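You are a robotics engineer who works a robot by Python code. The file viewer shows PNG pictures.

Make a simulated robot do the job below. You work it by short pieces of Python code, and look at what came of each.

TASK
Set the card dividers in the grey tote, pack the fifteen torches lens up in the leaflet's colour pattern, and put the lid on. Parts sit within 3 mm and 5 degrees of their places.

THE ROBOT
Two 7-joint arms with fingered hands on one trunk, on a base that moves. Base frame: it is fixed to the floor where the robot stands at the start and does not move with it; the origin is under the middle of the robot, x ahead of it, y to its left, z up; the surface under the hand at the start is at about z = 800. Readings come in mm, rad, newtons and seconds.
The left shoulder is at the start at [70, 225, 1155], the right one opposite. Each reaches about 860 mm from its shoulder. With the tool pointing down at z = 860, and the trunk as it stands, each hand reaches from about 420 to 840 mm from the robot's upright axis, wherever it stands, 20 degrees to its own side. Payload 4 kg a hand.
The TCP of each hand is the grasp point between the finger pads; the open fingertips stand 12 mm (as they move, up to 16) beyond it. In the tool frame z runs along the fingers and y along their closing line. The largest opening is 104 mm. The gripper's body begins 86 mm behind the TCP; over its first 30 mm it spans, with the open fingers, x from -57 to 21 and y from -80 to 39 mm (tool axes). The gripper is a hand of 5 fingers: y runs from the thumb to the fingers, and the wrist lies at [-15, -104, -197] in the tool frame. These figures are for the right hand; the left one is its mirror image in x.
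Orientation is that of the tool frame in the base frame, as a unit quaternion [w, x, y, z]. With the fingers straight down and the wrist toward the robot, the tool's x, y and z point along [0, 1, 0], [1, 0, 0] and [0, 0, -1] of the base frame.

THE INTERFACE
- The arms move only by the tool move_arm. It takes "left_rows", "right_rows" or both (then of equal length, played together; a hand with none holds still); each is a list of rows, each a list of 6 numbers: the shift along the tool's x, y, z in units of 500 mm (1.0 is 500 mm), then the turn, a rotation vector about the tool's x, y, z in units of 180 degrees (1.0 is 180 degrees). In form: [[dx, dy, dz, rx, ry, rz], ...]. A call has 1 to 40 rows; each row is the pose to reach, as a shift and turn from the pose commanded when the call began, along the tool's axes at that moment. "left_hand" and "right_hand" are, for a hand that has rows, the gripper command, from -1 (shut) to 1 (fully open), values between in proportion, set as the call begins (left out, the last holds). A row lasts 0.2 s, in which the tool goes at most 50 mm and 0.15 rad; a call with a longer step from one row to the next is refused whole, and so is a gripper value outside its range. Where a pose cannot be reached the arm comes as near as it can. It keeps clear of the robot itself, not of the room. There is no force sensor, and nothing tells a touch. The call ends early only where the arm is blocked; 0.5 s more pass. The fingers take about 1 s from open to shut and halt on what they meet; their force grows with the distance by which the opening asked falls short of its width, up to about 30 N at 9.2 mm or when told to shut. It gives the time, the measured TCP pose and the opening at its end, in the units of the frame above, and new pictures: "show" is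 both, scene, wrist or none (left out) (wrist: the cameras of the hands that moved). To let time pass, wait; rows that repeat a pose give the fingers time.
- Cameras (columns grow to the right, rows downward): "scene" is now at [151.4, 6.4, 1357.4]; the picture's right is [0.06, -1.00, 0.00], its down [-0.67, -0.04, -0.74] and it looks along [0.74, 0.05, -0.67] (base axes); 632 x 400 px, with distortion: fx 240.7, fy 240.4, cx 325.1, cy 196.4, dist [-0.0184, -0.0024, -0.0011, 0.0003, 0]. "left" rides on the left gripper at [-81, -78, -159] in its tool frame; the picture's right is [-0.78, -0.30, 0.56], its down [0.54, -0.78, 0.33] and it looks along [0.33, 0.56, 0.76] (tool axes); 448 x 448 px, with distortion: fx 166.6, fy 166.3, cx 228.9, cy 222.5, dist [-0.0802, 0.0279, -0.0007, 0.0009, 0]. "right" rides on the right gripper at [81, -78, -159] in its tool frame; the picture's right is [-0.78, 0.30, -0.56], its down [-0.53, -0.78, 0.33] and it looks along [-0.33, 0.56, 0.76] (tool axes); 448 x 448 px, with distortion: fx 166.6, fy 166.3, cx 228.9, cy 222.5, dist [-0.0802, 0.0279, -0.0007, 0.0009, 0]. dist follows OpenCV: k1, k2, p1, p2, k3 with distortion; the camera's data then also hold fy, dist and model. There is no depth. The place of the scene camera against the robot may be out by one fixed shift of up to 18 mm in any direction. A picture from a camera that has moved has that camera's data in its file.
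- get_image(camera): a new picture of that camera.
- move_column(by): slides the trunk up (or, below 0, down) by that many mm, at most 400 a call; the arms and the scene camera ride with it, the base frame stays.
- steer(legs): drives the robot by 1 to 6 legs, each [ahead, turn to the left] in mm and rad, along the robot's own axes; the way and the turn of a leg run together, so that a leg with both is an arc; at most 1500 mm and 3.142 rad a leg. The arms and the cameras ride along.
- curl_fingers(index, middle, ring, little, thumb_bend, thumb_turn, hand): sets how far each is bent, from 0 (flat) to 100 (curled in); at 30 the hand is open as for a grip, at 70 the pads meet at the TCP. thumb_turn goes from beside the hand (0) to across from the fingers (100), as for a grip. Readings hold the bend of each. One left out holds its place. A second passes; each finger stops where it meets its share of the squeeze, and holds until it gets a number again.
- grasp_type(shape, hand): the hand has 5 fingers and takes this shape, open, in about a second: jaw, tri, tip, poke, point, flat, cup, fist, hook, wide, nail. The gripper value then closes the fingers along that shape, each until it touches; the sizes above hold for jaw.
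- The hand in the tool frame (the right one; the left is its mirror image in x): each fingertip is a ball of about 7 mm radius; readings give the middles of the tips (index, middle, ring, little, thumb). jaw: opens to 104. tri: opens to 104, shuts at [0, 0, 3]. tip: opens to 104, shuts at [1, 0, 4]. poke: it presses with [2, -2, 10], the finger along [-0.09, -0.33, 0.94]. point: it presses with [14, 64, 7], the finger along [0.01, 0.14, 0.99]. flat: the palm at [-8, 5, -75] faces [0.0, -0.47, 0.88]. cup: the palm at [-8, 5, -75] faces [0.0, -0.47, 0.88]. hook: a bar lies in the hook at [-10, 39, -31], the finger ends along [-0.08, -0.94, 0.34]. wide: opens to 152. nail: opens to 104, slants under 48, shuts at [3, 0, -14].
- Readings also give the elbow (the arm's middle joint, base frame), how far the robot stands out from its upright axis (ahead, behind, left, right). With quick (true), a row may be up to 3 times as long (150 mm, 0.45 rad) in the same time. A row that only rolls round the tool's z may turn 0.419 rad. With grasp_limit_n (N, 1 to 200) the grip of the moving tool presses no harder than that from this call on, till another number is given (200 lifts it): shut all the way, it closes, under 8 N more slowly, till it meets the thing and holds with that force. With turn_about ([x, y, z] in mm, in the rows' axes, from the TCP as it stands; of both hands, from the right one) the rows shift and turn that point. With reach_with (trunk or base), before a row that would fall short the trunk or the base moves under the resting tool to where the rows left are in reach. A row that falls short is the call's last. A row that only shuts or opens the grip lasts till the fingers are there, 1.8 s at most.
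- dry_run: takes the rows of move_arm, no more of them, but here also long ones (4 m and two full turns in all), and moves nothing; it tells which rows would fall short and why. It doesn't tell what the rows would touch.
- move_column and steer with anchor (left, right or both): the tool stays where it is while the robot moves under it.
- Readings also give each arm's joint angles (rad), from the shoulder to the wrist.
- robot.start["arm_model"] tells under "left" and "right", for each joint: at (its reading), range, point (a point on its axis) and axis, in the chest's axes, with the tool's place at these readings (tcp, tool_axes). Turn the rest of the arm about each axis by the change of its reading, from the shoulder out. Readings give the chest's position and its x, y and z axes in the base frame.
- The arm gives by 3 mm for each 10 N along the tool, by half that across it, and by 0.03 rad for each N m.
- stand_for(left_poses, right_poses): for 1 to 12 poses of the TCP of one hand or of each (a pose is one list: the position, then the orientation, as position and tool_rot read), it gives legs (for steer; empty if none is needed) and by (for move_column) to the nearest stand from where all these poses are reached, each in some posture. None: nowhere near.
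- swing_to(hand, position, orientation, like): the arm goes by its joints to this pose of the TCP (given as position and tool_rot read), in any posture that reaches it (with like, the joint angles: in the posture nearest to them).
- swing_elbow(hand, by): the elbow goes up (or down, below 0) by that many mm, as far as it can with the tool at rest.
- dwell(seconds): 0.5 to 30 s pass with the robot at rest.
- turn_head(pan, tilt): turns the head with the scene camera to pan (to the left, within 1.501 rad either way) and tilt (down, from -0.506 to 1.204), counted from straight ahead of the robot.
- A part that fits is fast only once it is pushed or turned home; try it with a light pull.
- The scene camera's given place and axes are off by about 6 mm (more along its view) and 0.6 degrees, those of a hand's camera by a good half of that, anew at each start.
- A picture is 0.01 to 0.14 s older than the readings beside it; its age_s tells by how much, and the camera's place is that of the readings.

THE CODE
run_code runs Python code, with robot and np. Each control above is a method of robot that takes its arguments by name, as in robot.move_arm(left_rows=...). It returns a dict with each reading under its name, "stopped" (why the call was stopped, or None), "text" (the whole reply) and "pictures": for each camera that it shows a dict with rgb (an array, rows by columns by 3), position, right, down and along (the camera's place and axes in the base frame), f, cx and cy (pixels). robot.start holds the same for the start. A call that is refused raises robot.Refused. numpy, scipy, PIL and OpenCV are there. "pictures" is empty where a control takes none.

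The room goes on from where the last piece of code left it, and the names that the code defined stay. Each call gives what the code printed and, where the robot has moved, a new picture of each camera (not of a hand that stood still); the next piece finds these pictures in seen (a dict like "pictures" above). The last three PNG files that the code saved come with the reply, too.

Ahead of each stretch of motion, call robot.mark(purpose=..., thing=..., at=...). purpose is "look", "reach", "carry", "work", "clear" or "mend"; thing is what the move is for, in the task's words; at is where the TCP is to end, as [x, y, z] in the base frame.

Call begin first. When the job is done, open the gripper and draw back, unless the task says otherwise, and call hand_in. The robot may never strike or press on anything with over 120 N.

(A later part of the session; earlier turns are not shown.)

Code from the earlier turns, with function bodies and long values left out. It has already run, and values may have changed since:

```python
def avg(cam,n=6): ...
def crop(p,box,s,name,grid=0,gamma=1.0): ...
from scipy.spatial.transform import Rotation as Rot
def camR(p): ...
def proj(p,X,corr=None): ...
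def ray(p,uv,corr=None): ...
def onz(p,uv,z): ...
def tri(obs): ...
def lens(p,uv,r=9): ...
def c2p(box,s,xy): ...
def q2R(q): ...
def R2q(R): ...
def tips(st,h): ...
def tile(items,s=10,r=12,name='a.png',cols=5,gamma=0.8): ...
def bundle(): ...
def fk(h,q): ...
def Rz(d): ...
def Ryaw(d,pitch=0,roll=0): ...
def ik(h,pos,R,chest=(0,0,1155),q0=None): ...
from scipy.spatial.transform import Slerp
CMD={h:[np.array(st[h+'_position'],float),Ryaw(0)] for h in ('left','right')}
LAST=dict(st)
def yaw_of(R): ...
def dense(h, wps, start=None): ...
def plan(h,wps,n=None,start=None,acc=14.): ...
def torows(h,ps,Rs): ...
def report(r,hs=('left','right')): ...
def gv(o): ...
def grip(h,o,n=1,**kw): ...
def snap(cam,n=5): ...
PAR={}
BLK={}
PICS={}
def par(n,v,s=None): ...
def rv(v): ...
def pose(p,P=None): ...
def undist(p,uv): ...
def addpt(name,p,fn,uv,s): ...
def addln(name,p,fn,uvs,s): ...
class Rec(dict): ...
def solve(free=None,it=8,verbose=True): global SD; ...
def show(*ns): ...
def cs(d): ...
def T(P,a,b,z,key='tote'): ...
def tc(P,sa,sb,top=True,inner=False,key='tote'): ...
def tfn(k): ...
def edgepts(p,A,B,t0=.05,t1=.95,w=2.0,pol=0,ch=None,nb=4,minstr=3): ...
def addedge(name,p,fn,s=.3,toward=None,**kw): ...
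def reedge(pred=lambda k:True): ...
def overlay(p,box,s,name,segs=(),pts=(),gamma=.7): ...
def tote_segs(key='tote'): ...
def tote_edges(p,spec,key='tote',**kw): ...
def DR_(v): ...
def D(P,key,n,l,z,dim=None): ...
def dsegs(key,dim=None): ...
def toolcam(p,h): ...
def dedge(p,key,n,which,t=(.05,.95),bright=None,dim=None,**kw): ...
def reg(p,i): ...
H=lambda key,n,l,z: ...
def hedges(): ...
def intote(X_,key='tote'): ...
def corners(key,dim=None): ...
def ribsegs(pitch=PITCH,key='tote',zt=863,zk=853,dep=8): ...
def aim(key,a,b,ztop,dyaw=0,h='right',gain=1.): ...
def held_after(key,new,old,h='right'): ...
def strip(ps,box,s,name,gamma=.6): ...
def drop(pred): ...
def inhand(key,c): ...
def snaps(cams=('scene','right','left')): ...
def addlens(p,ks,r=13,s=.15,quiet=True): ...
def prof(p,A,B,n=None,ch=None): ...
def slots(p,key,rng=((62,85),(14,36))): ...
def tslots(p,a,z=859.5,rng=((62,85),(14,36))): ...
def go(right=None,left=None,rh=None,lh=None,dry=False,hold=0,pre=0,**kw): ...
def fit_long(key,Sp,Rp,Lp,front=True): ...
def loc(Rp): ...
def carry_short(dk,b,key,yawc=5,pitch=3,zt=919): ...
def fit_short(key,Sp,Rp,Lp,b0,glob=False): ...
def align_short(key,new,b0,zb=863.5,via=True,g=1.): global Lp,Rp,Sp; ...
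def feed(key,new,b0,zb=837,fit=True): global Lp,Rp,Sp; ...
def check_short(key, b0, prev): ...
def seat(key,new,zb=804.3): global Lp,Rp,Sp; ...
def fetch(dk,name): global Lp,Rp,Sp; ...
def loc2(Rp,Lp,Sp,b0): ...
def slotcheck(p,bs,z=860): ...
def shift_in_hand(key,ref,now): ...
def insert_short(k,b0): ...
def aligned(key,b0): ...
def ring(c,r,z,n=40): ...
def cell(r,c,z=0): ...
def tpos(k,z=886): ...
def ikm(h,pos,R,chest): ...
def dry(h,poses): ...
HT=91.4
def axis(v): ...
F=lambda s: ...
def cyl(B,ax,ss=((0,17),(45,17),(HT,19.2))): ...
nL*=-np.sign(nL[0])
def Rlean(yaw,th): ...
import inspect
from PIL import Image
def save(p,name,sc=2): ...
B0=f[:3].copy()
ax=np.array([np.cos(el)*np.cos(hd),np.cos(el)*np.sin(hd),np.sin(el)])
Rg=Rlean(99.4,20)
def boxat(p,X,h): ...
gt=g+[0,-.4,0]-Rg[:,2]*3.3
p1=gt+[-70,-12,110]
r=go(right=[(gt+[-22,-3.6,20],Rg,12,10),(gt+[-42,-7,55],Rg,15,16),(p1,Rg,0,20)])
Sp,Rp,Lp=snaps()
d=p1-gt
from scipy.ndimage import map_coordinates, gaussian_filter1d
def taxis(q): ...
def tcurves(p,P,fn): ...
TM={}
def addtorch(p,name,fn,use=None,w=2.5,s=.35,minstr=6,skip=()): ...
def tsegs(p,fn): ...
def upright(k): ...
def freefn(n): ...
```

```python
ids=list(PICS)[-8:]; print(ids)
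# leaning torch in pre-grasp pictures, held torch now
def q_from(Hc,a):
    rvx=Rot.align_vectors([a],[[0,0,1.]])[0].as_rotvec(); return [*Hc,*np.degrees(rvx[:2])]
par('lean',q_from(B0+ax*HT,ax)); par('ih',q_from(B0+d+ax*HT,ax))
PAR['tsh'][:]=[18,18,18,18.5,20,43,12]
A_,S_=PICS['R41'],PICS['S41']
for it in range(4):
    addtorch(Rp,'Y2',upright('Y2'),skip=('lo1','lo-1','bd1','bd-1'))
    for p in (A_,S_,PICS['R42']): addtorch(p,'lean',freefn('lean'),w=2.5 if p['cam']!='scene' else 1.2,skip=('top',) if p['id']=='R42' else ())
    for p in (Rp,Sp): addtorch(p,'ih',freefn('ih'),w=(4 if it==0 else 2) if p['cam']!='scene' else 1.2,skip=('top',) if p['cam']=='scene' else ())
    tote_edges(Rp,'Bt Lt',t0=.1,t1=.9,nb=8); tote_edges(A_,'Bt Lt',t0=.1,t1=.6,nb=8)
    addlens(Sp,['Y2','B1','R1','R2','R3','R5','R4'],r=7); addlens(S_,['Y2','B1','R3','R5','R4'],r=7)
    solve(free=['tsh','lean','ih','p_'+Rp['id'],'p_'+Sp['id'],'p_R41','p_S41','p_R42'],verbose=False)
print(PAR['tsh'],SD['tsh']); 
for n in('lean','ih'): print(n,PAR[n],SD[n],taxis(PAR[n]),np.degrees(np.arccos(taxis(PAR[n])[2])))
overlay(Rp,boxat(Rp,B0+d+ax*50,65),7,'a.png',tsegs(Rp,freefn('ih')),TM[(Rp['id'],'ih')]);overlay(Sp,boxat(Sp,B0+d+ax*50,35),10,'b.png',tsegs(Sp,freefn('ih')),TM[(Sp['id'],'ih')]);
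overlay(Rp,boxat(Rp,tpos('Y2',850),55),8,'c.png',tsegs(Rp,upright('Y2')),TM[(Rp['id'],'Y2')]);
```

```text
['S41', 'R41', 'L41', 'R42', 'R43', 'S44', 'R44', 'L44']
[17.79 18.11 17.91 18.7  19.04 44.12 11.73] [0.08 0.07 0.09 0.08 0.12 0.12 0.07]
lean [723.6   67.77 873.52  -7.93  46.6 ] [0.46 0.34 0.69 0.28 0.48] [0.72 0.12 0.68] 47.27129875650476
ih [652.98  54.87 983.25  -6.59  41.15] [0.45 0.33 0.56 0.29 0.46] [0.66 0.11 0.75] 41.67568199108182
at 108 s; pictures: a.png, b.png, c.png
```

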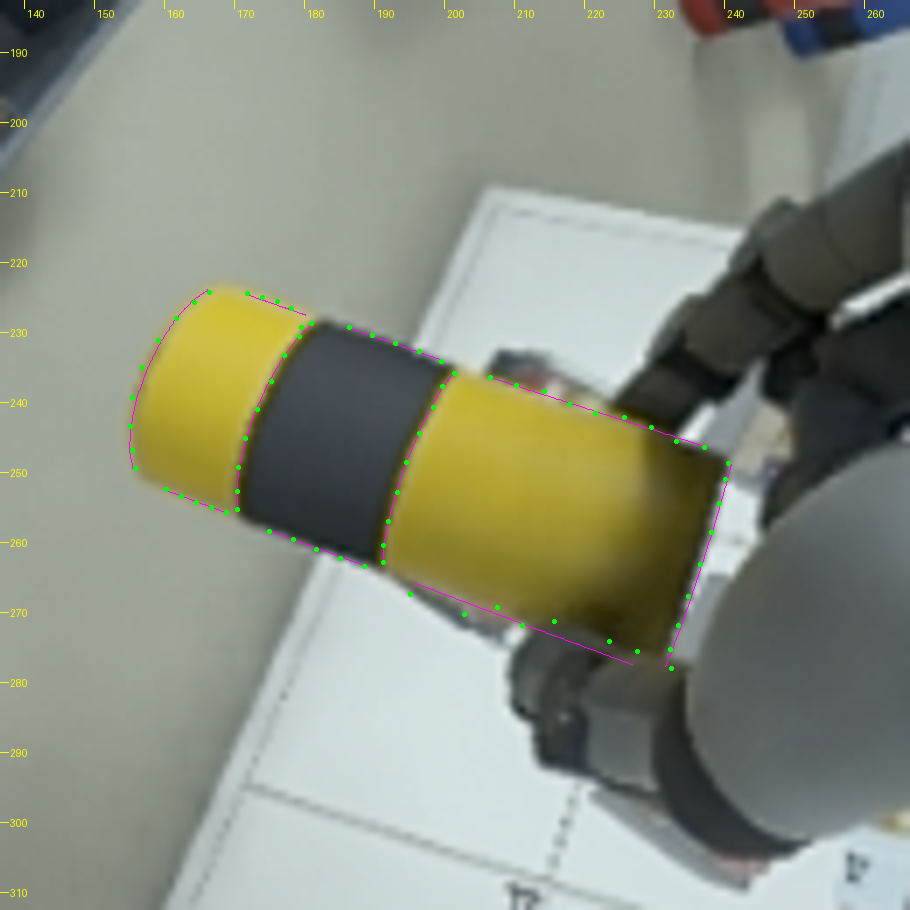

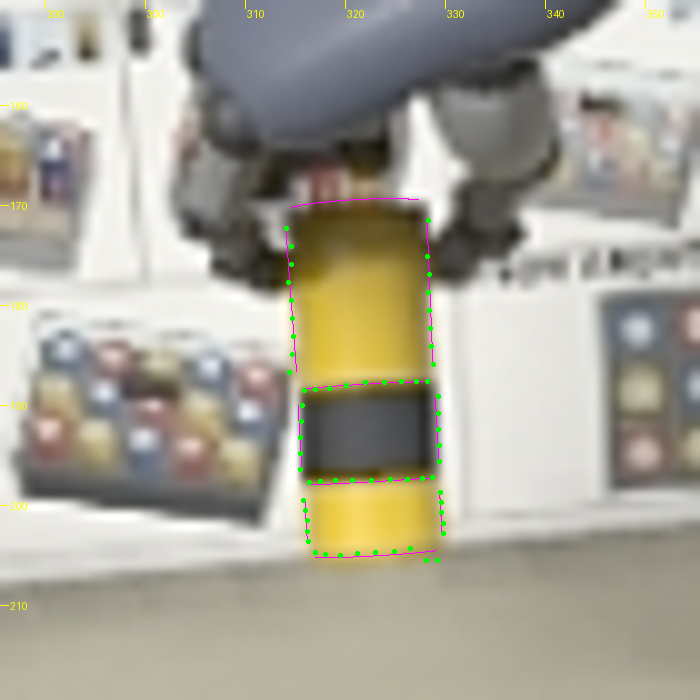

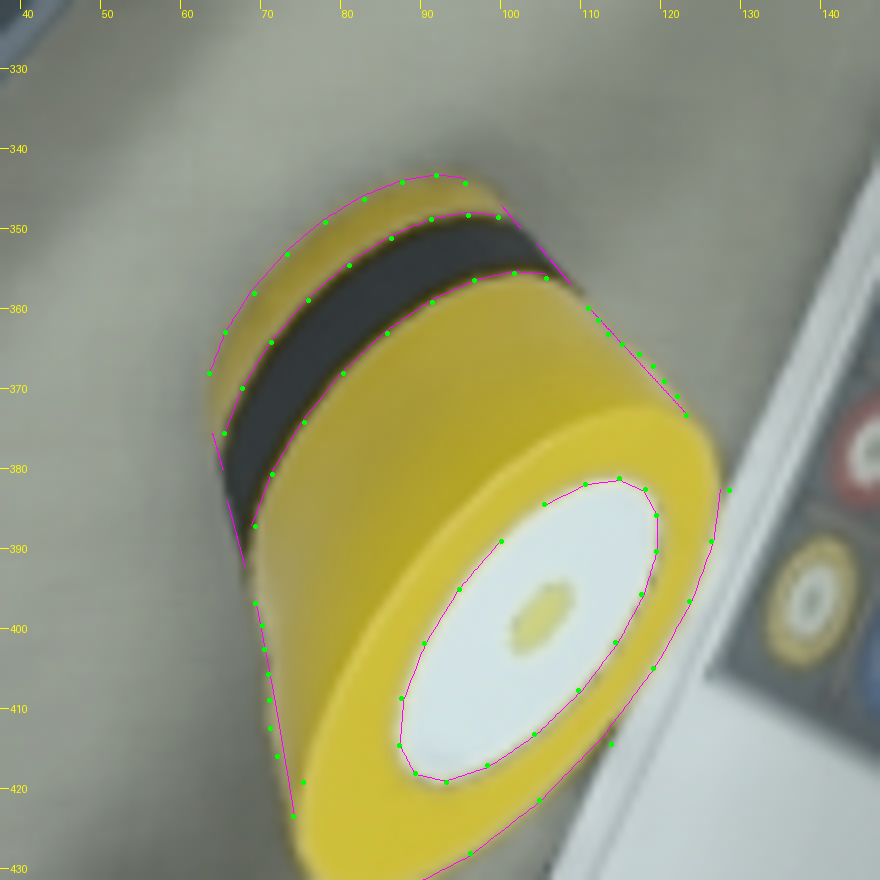

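```python
def inhand(h,n):
    p0,R0=CMD[h]; return R0.T@(PAR[n][:3]-p0), R0.T@taxis(PAR[n])
def target(h,n,top):
    Ht,at=inhand(h,n); R0=CMD[h][1]
    Rn=Rot.align_vectors([[0,0,1.]],[R0@at])[0].as_matrix()@R0
    return np.array(top)-Rn@Ht,Rn
print(inhand('right','ih'))
pt,Rt=target('right','ih',cell(0,2,895+85)); print(pt,Rt, LAST['right_elbow'])
mid=(CMD['right'][0]+pt)/2+[0,0,4]
Rm=Slerp([0,1],Rot.from_matrix([CMD['right'][1],Rt]))(.62).as_matrix()
r=go(right=[(mid,Rm,20,25),(pt,Rt,0,22)],dry=True); print(r['text'][:900])
print(dry('right',[(pt,Rt),(pt-[0,0,86],Rt)]))
```

```text
(array([-14.39,  -0.52,  -0.98]), array([-0.88, -0.  , -0.47]))
[531.02   4.15 966.86] [[-0.47 -0.16  0.87]
 [-0.08  0.99  0.14]
 [-0.88 -0.   -0.47]] [394.0, -283.6, 1132.1]
12 rows every row is in reach
every row is in reach
right fingertips at the last pose, as now bent (base frame): [[531.0, 27.0, 965.0], [485.0, -6.0, 1003.0], [487.0, -8.0, 1020.0], [489.0, -8.0, 1033.0], [538.0, -21.0, 965.0]]
['every row is in reach', 'right fingertips at the last pose, as now bent (base frame): [[531.0, 27.0, 879.0], [485.0, -6.0, 917.0], [487.0, -8.0, 934.0], [489.0, -8.0, 947.0], [538.0, -21.0, 880.0]]']
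at 108 s; pictures: scene
```

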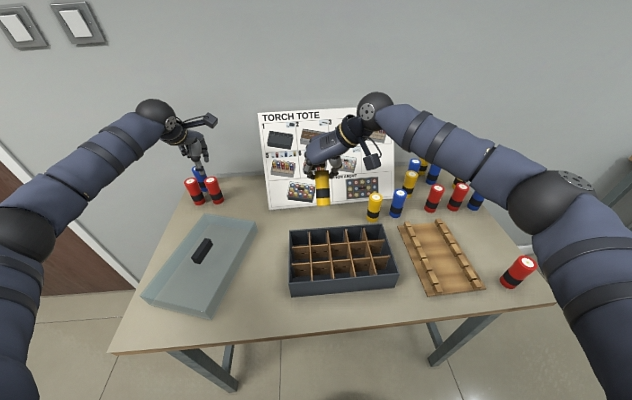

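```python
robot.mark(purpose='carry',thing='yellow torch, back row middle',at=[float(x) for x in pt-[0,0,85]])
r=go(right=[(mid,Rm,20,25),(pt,Rt,0,22)]); print(r['right_elbow'],r['right_fingertips'])
Sp,Rp,Lp=snaps()
par('ih2',[*cell(0,2,980),0,0])
for it in range(4):
    for p in (Rp,Sp): addtorch(p,'ih',freefn('ih2'),w=(4 if it==0 else 2) if p['cam']!='scene' else 1.5,skip=('up-1',) if p['cam']!='scene' else ())
    addlens(Sp,['Y2','B1','R1','R2','R3','R5','R4'],r=7); addlens(Rp,['Y2','B1'],r=16)
    tote_edges(Rp,'Bt Lt Rt',t0=.1,t1=.9,nb=8); tote_edges(Sp,'Ft Fb Lt',t0=.1,t1=.9,nb=8)
    solve(free=['ih2','p_'+Rp['id'],'p_'+Sp['id']],verbose=it==3)
print(PAR['ih2']-[*cell(0,2,980),0,0],SD['ih2'],PAR['p_'+Rp['id']],PAR['p_'+Sp['id']])
overlay(Rp,(20,100,300,380),3,'a.png',tsegs(Rp,freefn('ih2'))+tote_segs(PAR),TM[(Rp['id'],'ih')]);overlay(Sp,boxat(Sp,cell(0,2,930),50),8,'b.png',tsegs(Sp,freefn('ih2')),TM[(Sp['id'],'ih')]);
```

```text
12 rows
right t 111.0 pos [530.9, 5.1, 967.6] yaw 99.31 err [-0.12  0.95  0.74] [ 0.1   0.29 -0.02] open 31.5
[314.0, -428.5, 1056.7] [[-0.1, 20.5, 3.6], [-8.9, -3.0, -59.4], [-25.1, -4.7, -65.4], [-36.5, -6.0, -70.1], [0.0, -25.4, 2.4]]
cost 175 n 156
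  big ('R45', 'ih:') [-0.17 -0.07 -0.07 -0.17 -0.17 -0.27 -0.17  0.03 -0.18 -0.18  0.22  1.12 -0.58 -0.18 -0.28 -0.18  0.81  0.11  0.01  0.3   0.2   1.9  -0.   -0.    0.09  0.09
 -0.11  0.22  0.13  0.03  0.14  0.04 -0.06  0.03  0.13 -0.28  0.31  0.02  0.12  0.12  0.12  0.02  0.12  0.01 -0.3  -0.18  0.53  0.43  0.44  0.74 -1.76  0.04
  0.33 -0.67 -0.65 -0.24 -0.44  0.76 -0.04  0.35 -0.95]
  big ('S45', 'ih:') [-0.88 -0.68  0.13  0.63  0.73  0.83  1.23 -0.06 -0.36  1.24  0.22  1.02  1.22  1.32  1.43 -0.77 -0.47 -1.37 -1.26  1.46  0.61  0.41  0.52  0.23 -0.06 -0.46
 -0.16 -0.76 -0.76  1.19  1.28  1.24  0.93 -0.02  0.22  0.28  0.66  0.95  0.24 -0.27  0.13  0.78]
[-0.23  0.45 -0.19 -1.1   4.23] [0.6  0.29 0.2  0.23 0.4 ] [-1.02 -0.34 -0.7   0.   -0.   -0.  ] [ 0.77 -1.04 -0.36 -0.   -0.   -0.  ]
Traceback (most recent call last):
  File "code69", line 11, in <module>
    overlay(Rp,(20,100,300,380),3,'a.png',tsegs(Rp,freefn('ih2'))+tote_segs(PAR),TM[(Rp['id'],'ih')]);overlay(Sp,boxat(Sp,cell(0,2,930),50),8,'b.png',tsegs(Sp,freefn('ih2')),TM[(Sp['id'],'ih')]);
                                                                  ~~~~~~~~~^^^^^
  File "code12", line 63, in tote_segs
    s+=[(tc(PAR,*a,key=key),tc(PAR,*b,key=key)),(tc(PAR,*a,inner=True,key=key),tc(PAR,*b,inner=True,key=key),(0,255,255)),(tc(PAR,*a,top=False,key=key),tc(PAR,*b,top=False,key=key),(255,255,0))]
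         ~~^^^^^^^^^^^^^^^^
  File "code11", line 74, in tc
    return T(P,sa*(d[0]/2-w),sb*(d[1]/2-w),d[2] if top else P['z0'][0],key)
  File "code11", line 71, in T
    t=P[key]; return np.array([t[0],t[1],0])+cs(t[2])@np.array([a,b,z])
      ~^^^^^
TypeError: unhashable type: 'dict'
at 111 s; pictures: scene, right
```

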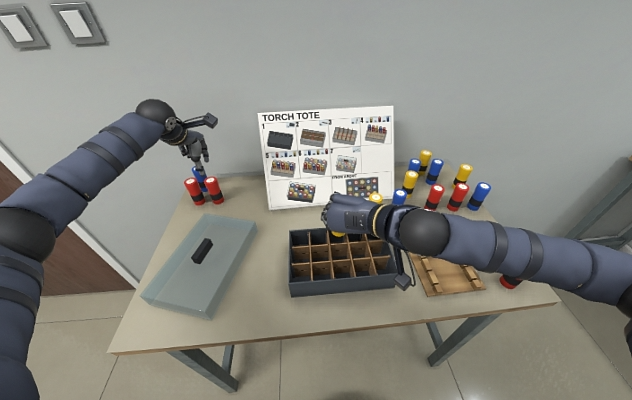

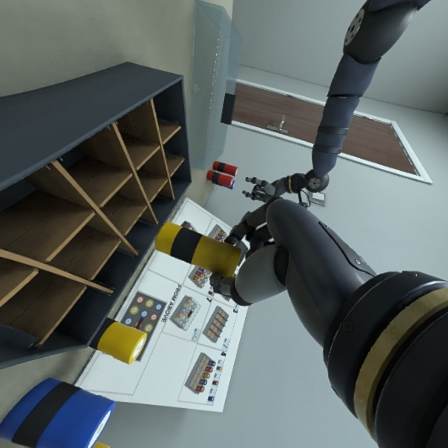

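```python
BLK.pop((Sp['id'],'ih:'))
PAR['ih2'][:]=[*cell(0,2,980),0,0]
for it in range(4):
    addtorch(Rp,'ih',freefn('ih2'),w=2,skip=('up-1',))
    solve(free=['ih2','p_'+Rp['id']],verbose=False)
print(PAR['ih2']-[*cell(0,2,980),0,0],SD['ih2'],PAR['p_'+Rp['id']])
overlay(Rp,(20,100,300,380),3,'a.png',tsegs(Rp,freefn('ih2'))+tote_segs(),TM[(Rp['id'],'ih')])
def side(ps,box,s,name,gamma=.7):
    ims=[overlay(p,box,s,None,gamma=gamma) for p in ps]; W=Image.new('RGB',(sum(i.width for i in ims),ims[0].height)); x=0
    for i in ims: W.paste(i,(x,0)); x+=i.width
    W.save(name)
side([PICS['R44'],Rp],(145,205,255,305),6,'b.png')
# same fit, hand camera alone, on the earlier picture, in the tool frame
def intool(p,n):
    t,R=pose(p); return R.T@(PAR[n][:3]-t),R.T@taxis(PAR[n])
print(intool(PICS['R44'],'ih'),intool(Rp,'ih2'))
```

```text
[ 1.5   0.22 -0.38 -1.03  4.66] [0.91 0.47 0.26 0.35 0.61] [-1.33  0.6   0.22  0.   -0.   -0.  ]
(array([  8.17,  46.69, 190.91]), array([ 0.95,  0.31, -0.07])) (array([  7.4 ,  47.61, 192.96]), array([ 0.93,  0.36, -0.  ]))
at 111 s; pictures: a.png, b.png
```

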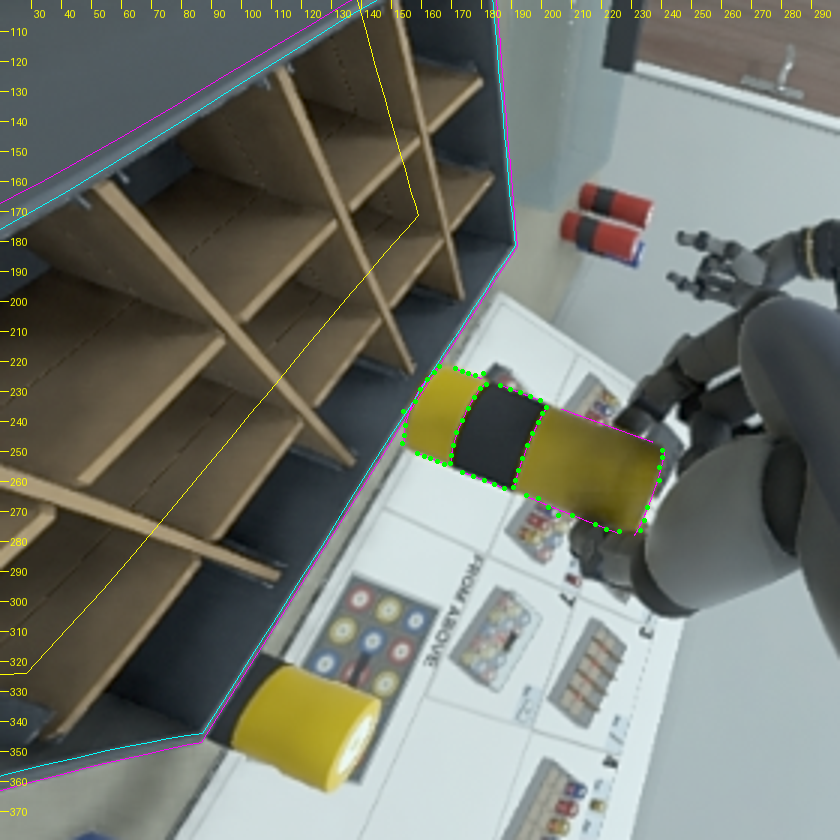

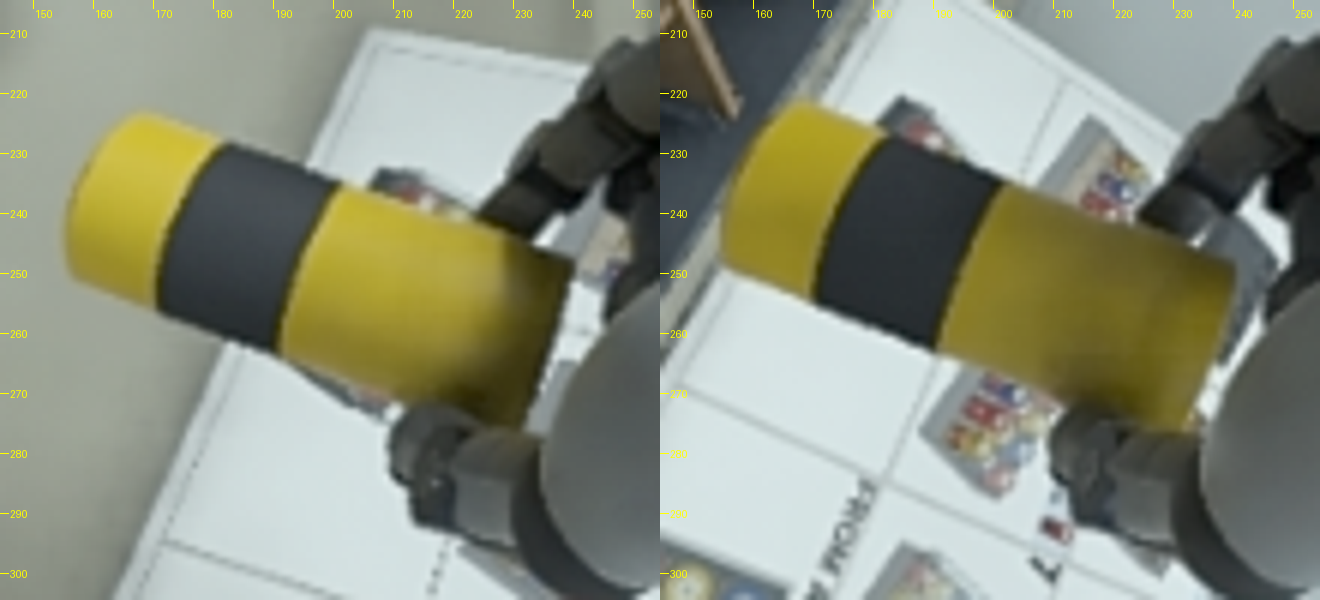

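```python
PAR['ih2'][0]-=.6; PAR['ih2'][3:]*=1.08
pt2,Rt2=target('right','ih2',cell(0,2,895+66)); print(pt2,Rt2)
r=go(right=[(pt2,Rt2,0,12)]); print(r['right_elbow'],r['right_fingertips'])
Sp,Rp,Lp=snaps()
par('ih3',[*cell(0,2,961),0,0])
for it in range(4):
    addtorch(Rp,'ih',freefn('ih3'),w=2,skip=('up-1',))
    addlens(Rp,['Y2','B1'],r=16)
    tote_edges(Rp,'Bt Lt Ft Rt',t0=.1,t1=.9,nb=8)
    solve(free=['ih3','p_'+Rp['id']],verbose=False)
print(PAR['ih3']-[*cell(0,2,961),0,0],SD['ih3'],PAR['p_'+Rp['id']]); print('foot',PAR['ih3'][:3]-HT*taxis(PAR['ih3'])-cell(0,2,0))
overlay(Rp,(60,140,280,340),4,'a.png',tsegs(Rp,freefn('ih3'))+tote_segs(),TM[(Rp['id'],'ih')]);
overlay(Sp,boxat(Sp,cell(0,2,900),70),6,'b.png',tsegs(Sp,freefn('ih3')));
```

```text
[531.27   4.19 947.68] [[-0.39 -0.16  0.91]
 [-0.06  0.99  0.15]
 [-0.92  0.   -0.39]]
4 rows
right t 112.3 pos [529.9, 6.1, 948.1] yaw 99.26 err [-1.37  1.91  0.42] [ 0.01 -0.18 -0.06] open 31.5
[295.7, -428.7, 1025.8] [[-0.1, 20.5, 3.6], [-8.9, -3.0, -59.4], [-25.1, -4.7, -65.4], [-36.5, -6.0, -70.1], [0.0, -25.4, 2.4]]
[-1.45 -0.82  0.42  0.73 -1.35] [0.91 0.55 0.24 0.36 0.64] [-1.72 -1.03 -0.74 -0.   -0.    0.  ]
foot [  0.7    0.35 870.06]
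at 112 s; pictures: scene, right, a.png, b.png
```

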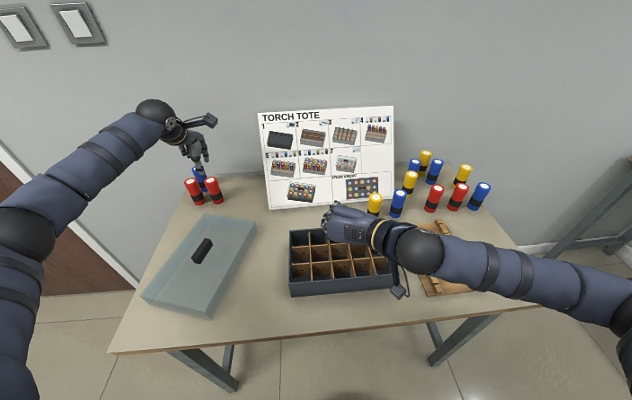

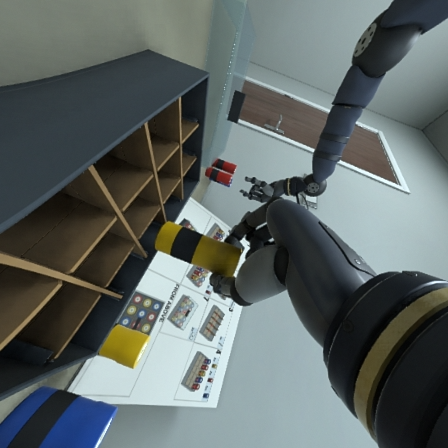

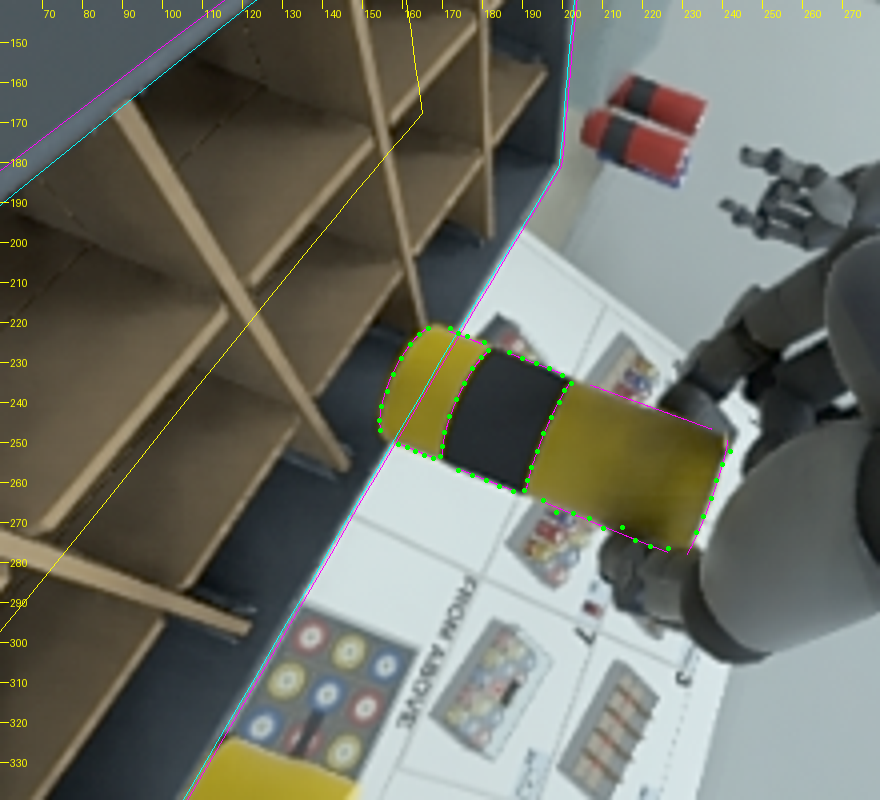

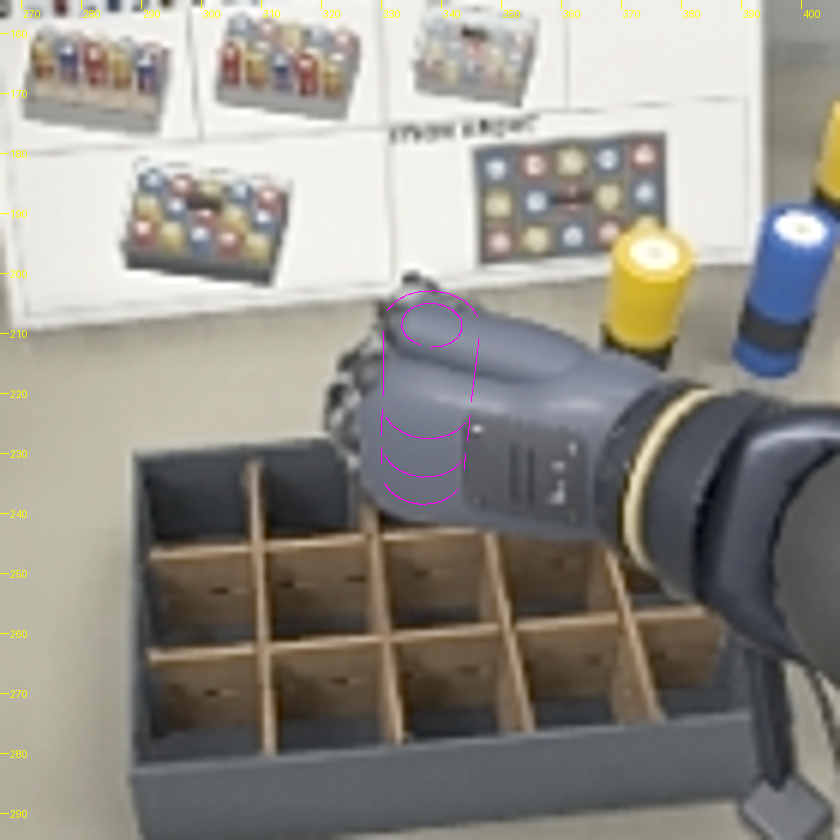

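```python
pe=pt2+[0,0,-66.2]
r=go(right=[(pt2+[0,0,-52],Rt2,0,14),(pe,Rt2,0,6)]); print(r['right_elbow'],r['right_fingertips'])
Sp,Rp,Lp=snaps()
par('ih4',[*cell(0,2,895),0,0])
overlay(Rp,(60,140,280,340),4,'a.png',tsegs(Rp,freefn('ih4'))+tote_segs());
```

```text
7 rows
right t 114.0 pos [531.3, 4.3, 882.4] yaw 99.26 err [0.03 0.11 0.92] [ 0.01 -0.18 -0.06] open 31.4
[273.4, -420.0, 988.0] [[1.1, 21.7, 4.0], [-8.9, -3.0, -59.4], [-25.1, -4.7, -65.4], [-36.5, -6.0, -70.1], [-0.2, -26.0, 3.1]]
at 114 s; pictures: scene, right, a.png
```

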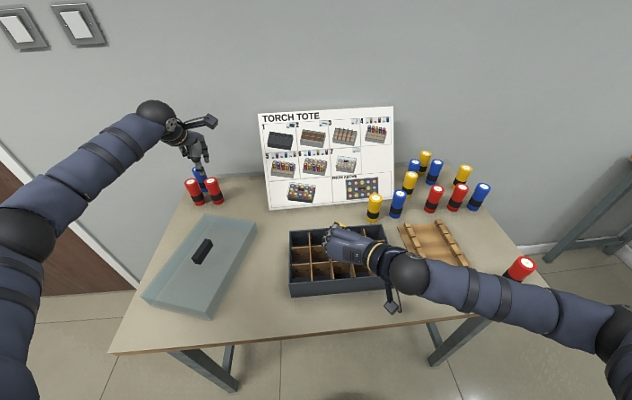

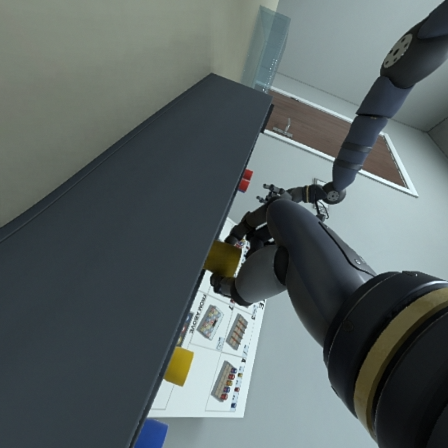

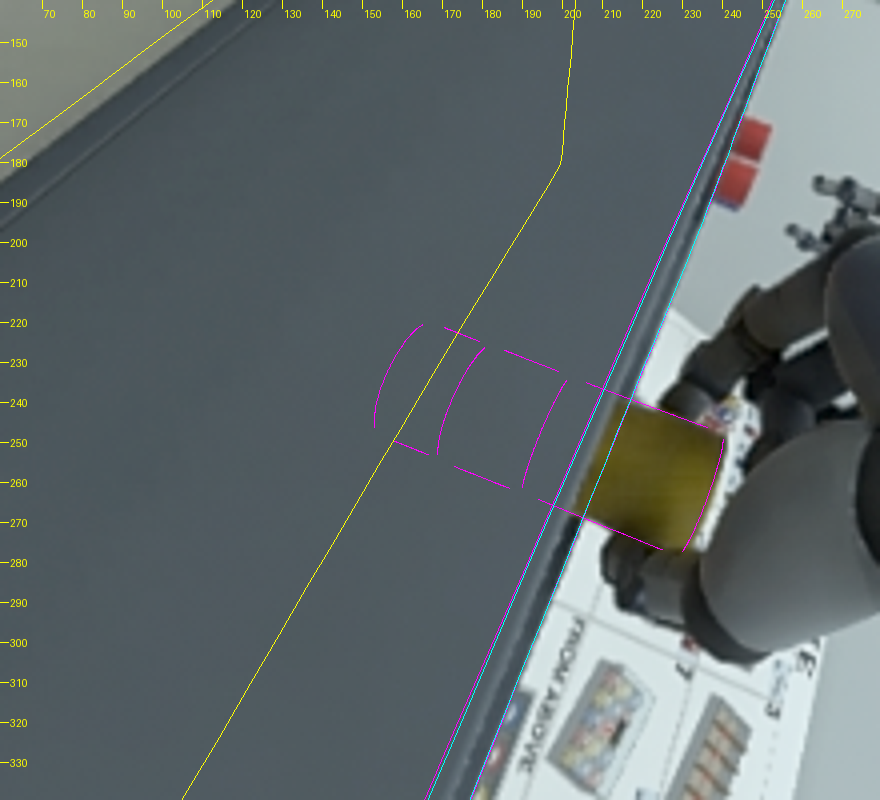

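```python
SPH=np.array([[0,33,4,8],[0,-34,3,8],[0,42,-14,9],[3,48,-42,11],[-10,25,-33,10],[-26,22,-40,10],[-40,15,-50,10],[0,-44,-18,11],[0,-48,-55,21],[-15,0,-90,45],[-15,-55,-140,45],[-15,-104,-197,58],[81,-78,-159,32]],float)
ON={k:np.array([*PAR['t'+k],891.6]) for k in 'Y2 B1 Y3 B2 Y4 B3 R1 R2 B4 Y5 R3 R4 R5 B5'.split()}
ON['Y1']=cell(0,2,895)
nLn=np.array(nL,float)/np.linalg.norm(nL); LB0=np.array([672.6,230,804.]); Lu=np.array([760-672.6,-183-230,0.]); LW=np.linalg.norm(Lu); Lu/=LW; Lv=np.array([906-760,-152+183,260.]); LH=np.linalg.norm(Lv); Lv/=LH
def clear(h,wps,held=None,ignore=()):
    ps,Rs=plan(h,wps); ps,Rs=plan(h,wps,4*len(ps)); S=SPH.copy()
    if h=='left': S[:,0]*=-1
    best={}
    for i,(p,R) in enumerate(zip(ps,Rs)):
        C=p+S[:,:3]@R.T; rr=S[:,3]
        for k,t in ON.items():
            if k in ignore or k==held: continue
            dr=np.linalg.norm(C[:,:2]-t[:2],axis=1)-18.5; dz=C[:,2]-t[2]
            d=np.where((dr<0)&(dz<0),np.maximum(dr,dz),np.hypot(np.maximum(dr,0),np.maximum(dz,0)))-rr
            j=d.argmin(); 
            if d[j]<best.get(k,(99,))[0]: best[k]=(round(d[j],1),'s%d'%j,i//4)
            if held:
                dr=np.linalg.norm(p[:2]-t[:2])-37; dz=p[2]-85-t[2]; d=max(dr,dz) if dr<0 and dz<0 else np.hypot(max(dr,0),max(dz,0))
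                if d<best.get(k,(99,))[0]: best[k]=(round(d,1),'torch',i//4)
        q=C-LB0; N=LB0+np.outer(np.clip(q@Lu,0,LW),Lu)+np.outer(np.clip(q@Lv,0,LH),Lv); d=np.linalg.norm(C-N,axis=1)-rr; j=d.argmin()
        if d[j]<best.get('leaf',(99,))[0]: best['leaf']=(round(d[j],1),'s%d'%j,i//4)
        if held:
            for dz in (20,50,70):
                c=p-[0,0,dz]; q=c-LB0; d=np.linalg.norm(c-(LB0+np.clip(q@Lu,0,LW)*Lu+np.clip(q@Lv,0,LH)*Lv))-23
                if d<best.get('leaf',(99,))[0]: best['leaf']=(round(d,1),'torch',i//4)
    print(h,'clear',{k:(float(v[0]),*v[1:]) for k,v in sorted(best.items(),key=lambda kv:kv[1][0]) if v[0]<30})
R10=Ryaw(9.7)
pe_=CMD['right'][0]
Rm=Slerp([0,1],Rot.from_matrix([CMD['right'][1],R10]))
wr=[(pe_+[0,0,62],CMD['right'][1],25,16),(np.array([640,-240,985.]),Rm(.65).as_matrix(),60,42),(tpos('B4',965),R10,30,35),(tpos('B4',925),R10,0,20)]
clear('right',wr); go(right=wr,dry=True)
print(dry('right',[(tpos('B4',925),R10),(tpos('B4',885),R10),(tpos('B4',995),R10),(cell(0,3,995),R10),(cell(0,3,888),R10)])[0])
Lp=PICS['L44']
for it in range(3):
    addtorch(Lp,'R5',upright('R5'),w=2,use=('lens','top'))
    solve(free=['p_'+Lp['id']],verbose=False)
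print(PAR['p_'+Lp['id']])
```

```text
right clear {'Y1': (7.0, 's0', 0), 'B4': (24.8, 's0', 22)}
23 rows every row is in reach
every row is in reach
[-0.28  0.26  1.02 -0.   -0.    0.  ]
at 114 s; pictures: scene
```

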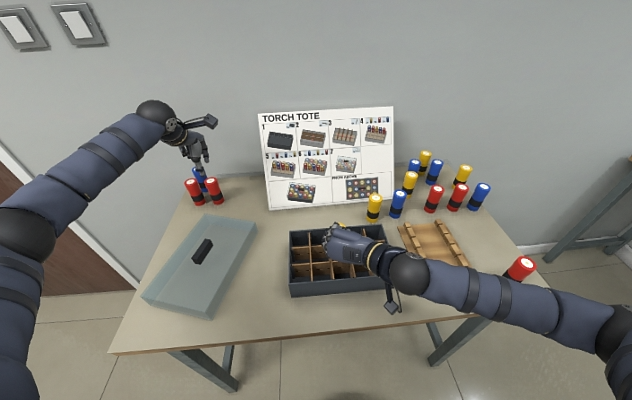

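```python
ZP=884.5
R15=Ryaw(15)
robot.mark(purpose='reach',thing='red torch',at=[float(x) for x in tpos('R5',ZP)])
r=go(left=[(tpos('R5',ZP),R15,0,18)])
L0_=snaps(('left',))[0]
r=robot.move_arm(left_rows=[[0.]*6],left_hand=-1,grasp_limit_n=7); report(r,['left']); print(r['left_fingertips'])
Lp=snaps(('left',))[0]
overlay(L0_,boxat(L0_,tpos('R5',860),55),7,'a.png',tsegs(L0_,upright('R5')));overlay(Lp,boxat(Lp,tpos('R5',860),55),7,'b.png',tsegs(Lp,upright('R5')));
```

```text
5 rows
left t 115.5 pos [704.5, 412.9, 883.8] yaw 14.70 err [-0.46  0.35 -0.7 ] [-0.09  0.07 -0.3 ] open 53.6
left t 117.0 pos [704.8, 412.8, 882.5] yaw 14.70 err [-0.16  0.25 -2.  ] [-0.09  0.07 -0.3 ] open 33.6
[[-0.7, 23.5, 4.7], [8.8, -3.4, -51.1], [24.4, -6.6, -59.0], [35.4, -6.7, -65.5], [0.5, -24.4, 2.7]]
at 117 s; pictures: scene, left, a.png, b.png
```

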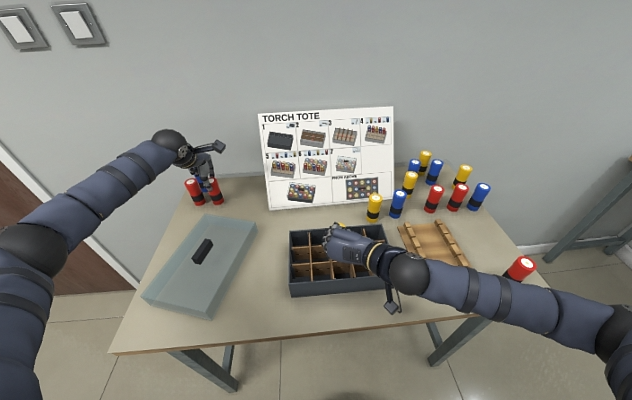

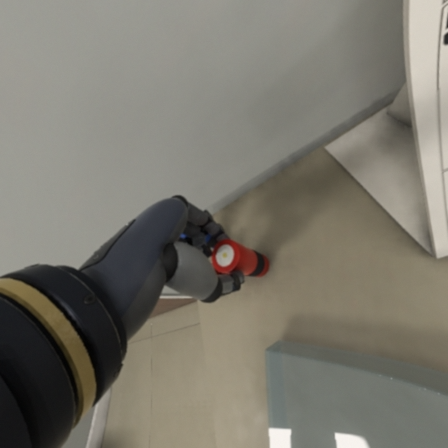

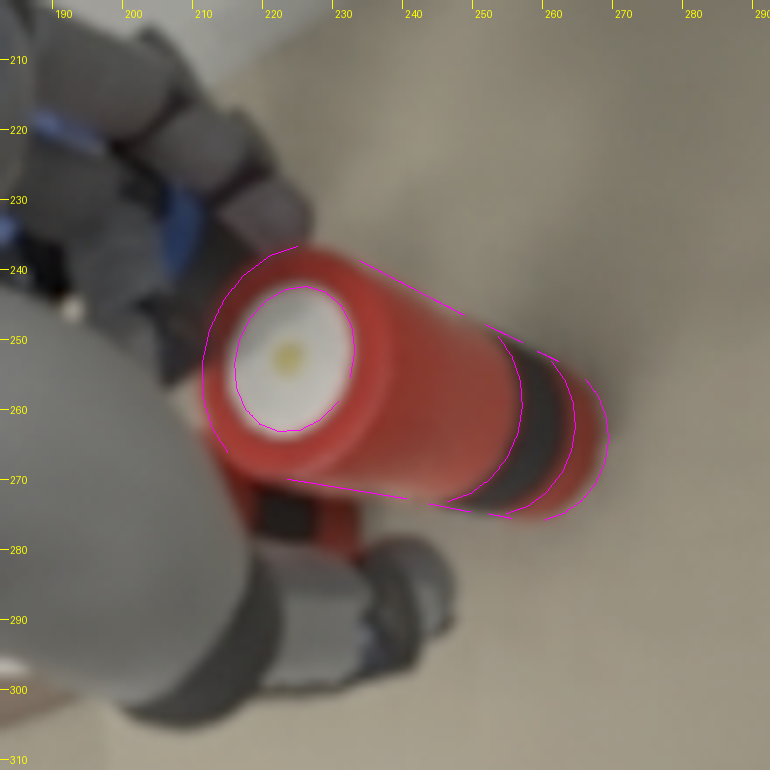

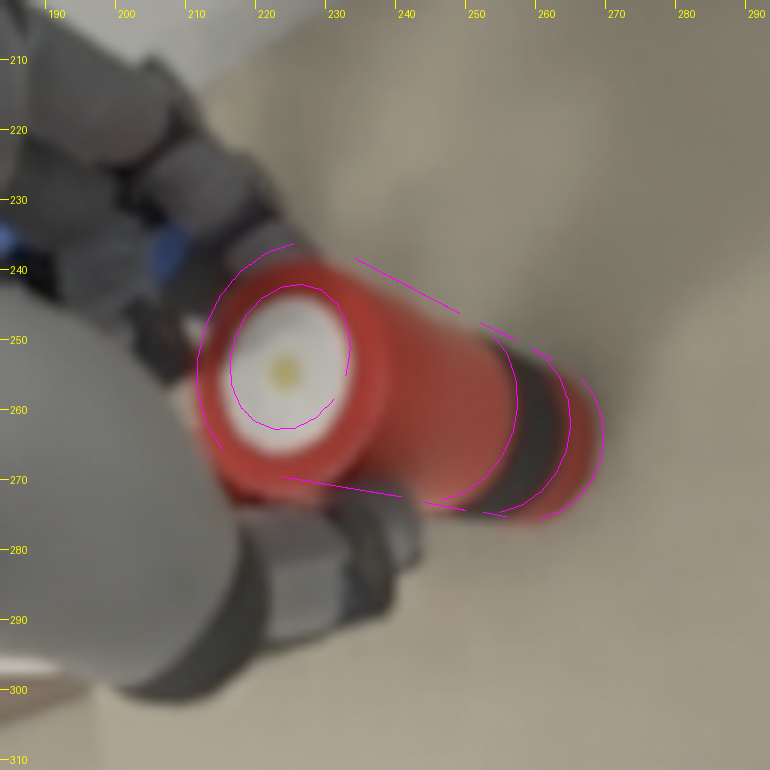

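```python
ZC=990
hv=cell(0,1,ZC)
wl=[(tpos('R5',950),R15,30,20),(np.array([590,280,ZC+4.]),Ryaw(12),80,40),(hv,R10,0,30)]
clear('left',wl,held='R5'); go(right=wr,left=wl,dry=True)
robot.mark(purpose='carry',thing='red torch, back row',at=[float(x) for x in cell(0,1,888)])
r=go(right=wr,left=wl,rh=gv(52),pre=1); print(r['left_fingertips'],r['right_fingertips'])
Sp,Rp,Lp=snaps()
NI=[10]
def fit_held(h,p,Sp=None,dz=7.,edges='Bt Lt Ft Rt',lms=(),img='a.png'):
    NI[0]+=1; n='ih%d'%NI[0]; p0,R0=CMD[h]
    par(n,[*(p0+[0,0,dz]),0,0],[4,4,1.2,5,5])
    for it in range(4):
        addtorch(p,'ih',freefn(n),w=3.5 if it==0 else 1.8,use=('lens','a0','a1','a2','bd','lo'))
        if edges: tote_edges(p,edges,t0=.08,t1=.92,nb=8)
        if Sp is not None:
            addlens(Sp,lms,r=7); tote_edges(Sp,'Ft Fb',t0=.1,t1=.9,nb=8)
        solve(free=[n,'p_'+p['id']]+(['p_'+Sp['id']] if Sp is not None else []),verbose=False)
    q=PAR[n]; print(n,'top-tcp',q[:3]-p0,'tilt',q[3:],'foot-tcp',q[:3]-HT*taxis(q)-p0,'sd',SD[n],'p',PAR['p_'+p['id']][:3]*1,PAR['p_'+p['id']][3:]*1e3)
    overlay(p,(150,170,330,350) if h=='left' else (125,170,305,350),5,img,tsegs(p,freefn(n))+tote_segs(),TM[(p['id'],'ih')]); return n
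n=fit_held('left',Lp)
overlay(Rp,boxat(Rp,tpos('B4',860),55),7,'b.png',tsegs(Rp,upright('B4')));
overlay(Sp,boxat(Sp,cell(0,1,920),60),7,'c.png',tsegs(Sp,freefn(n))+ring(cell(0,2),11.7,895));
```

```text
left clear {'Y1': (15.6, 'torch', 16), 'R4': (24.9, 'torch', 0)}
23 rows every row is in reach
23 rows
right t 123.1 pos [737.0, -436.7, 922.1] yaw 9.82 err [ 1.6 -0.7 -2.9] [ 0.19 -0.31  0.12] open 52.4
left t 123.1 pos [528.7, 53.3, 990.7] yaw 9.98 err [-0.03  0.35  0.7 ] [-0.34  0.13  0.28] open 33.2
[[-0.7, 23.5, 4.7], [8.8, -2.6, -58.9], [24.7, -3.5, -65.0], [37.5, -5.7, -70.4], [0.5, -24.4, 2.7]] [[0.6, 33.3, 4.6], [-9.2, -4.1, -47.6], [-25.1, -7.0, -54.5], [-35.5, -8.5, -62.2], [-0.2, -33.3, 2.9]]
ih11 top-tcp [ 0.2  -0.95  9.73] tilt [ 0.44 -0.89] foot-tcp [  1.62  -0.25 -81.66] sd [0.39 0.53 0.72 0.23 0.19] p [-0.13  0.15 -0.08] [-1.99 -0.97 -1.62]
at 123 s; pictures: scene, right, left, a.png, b.png, c.png
```

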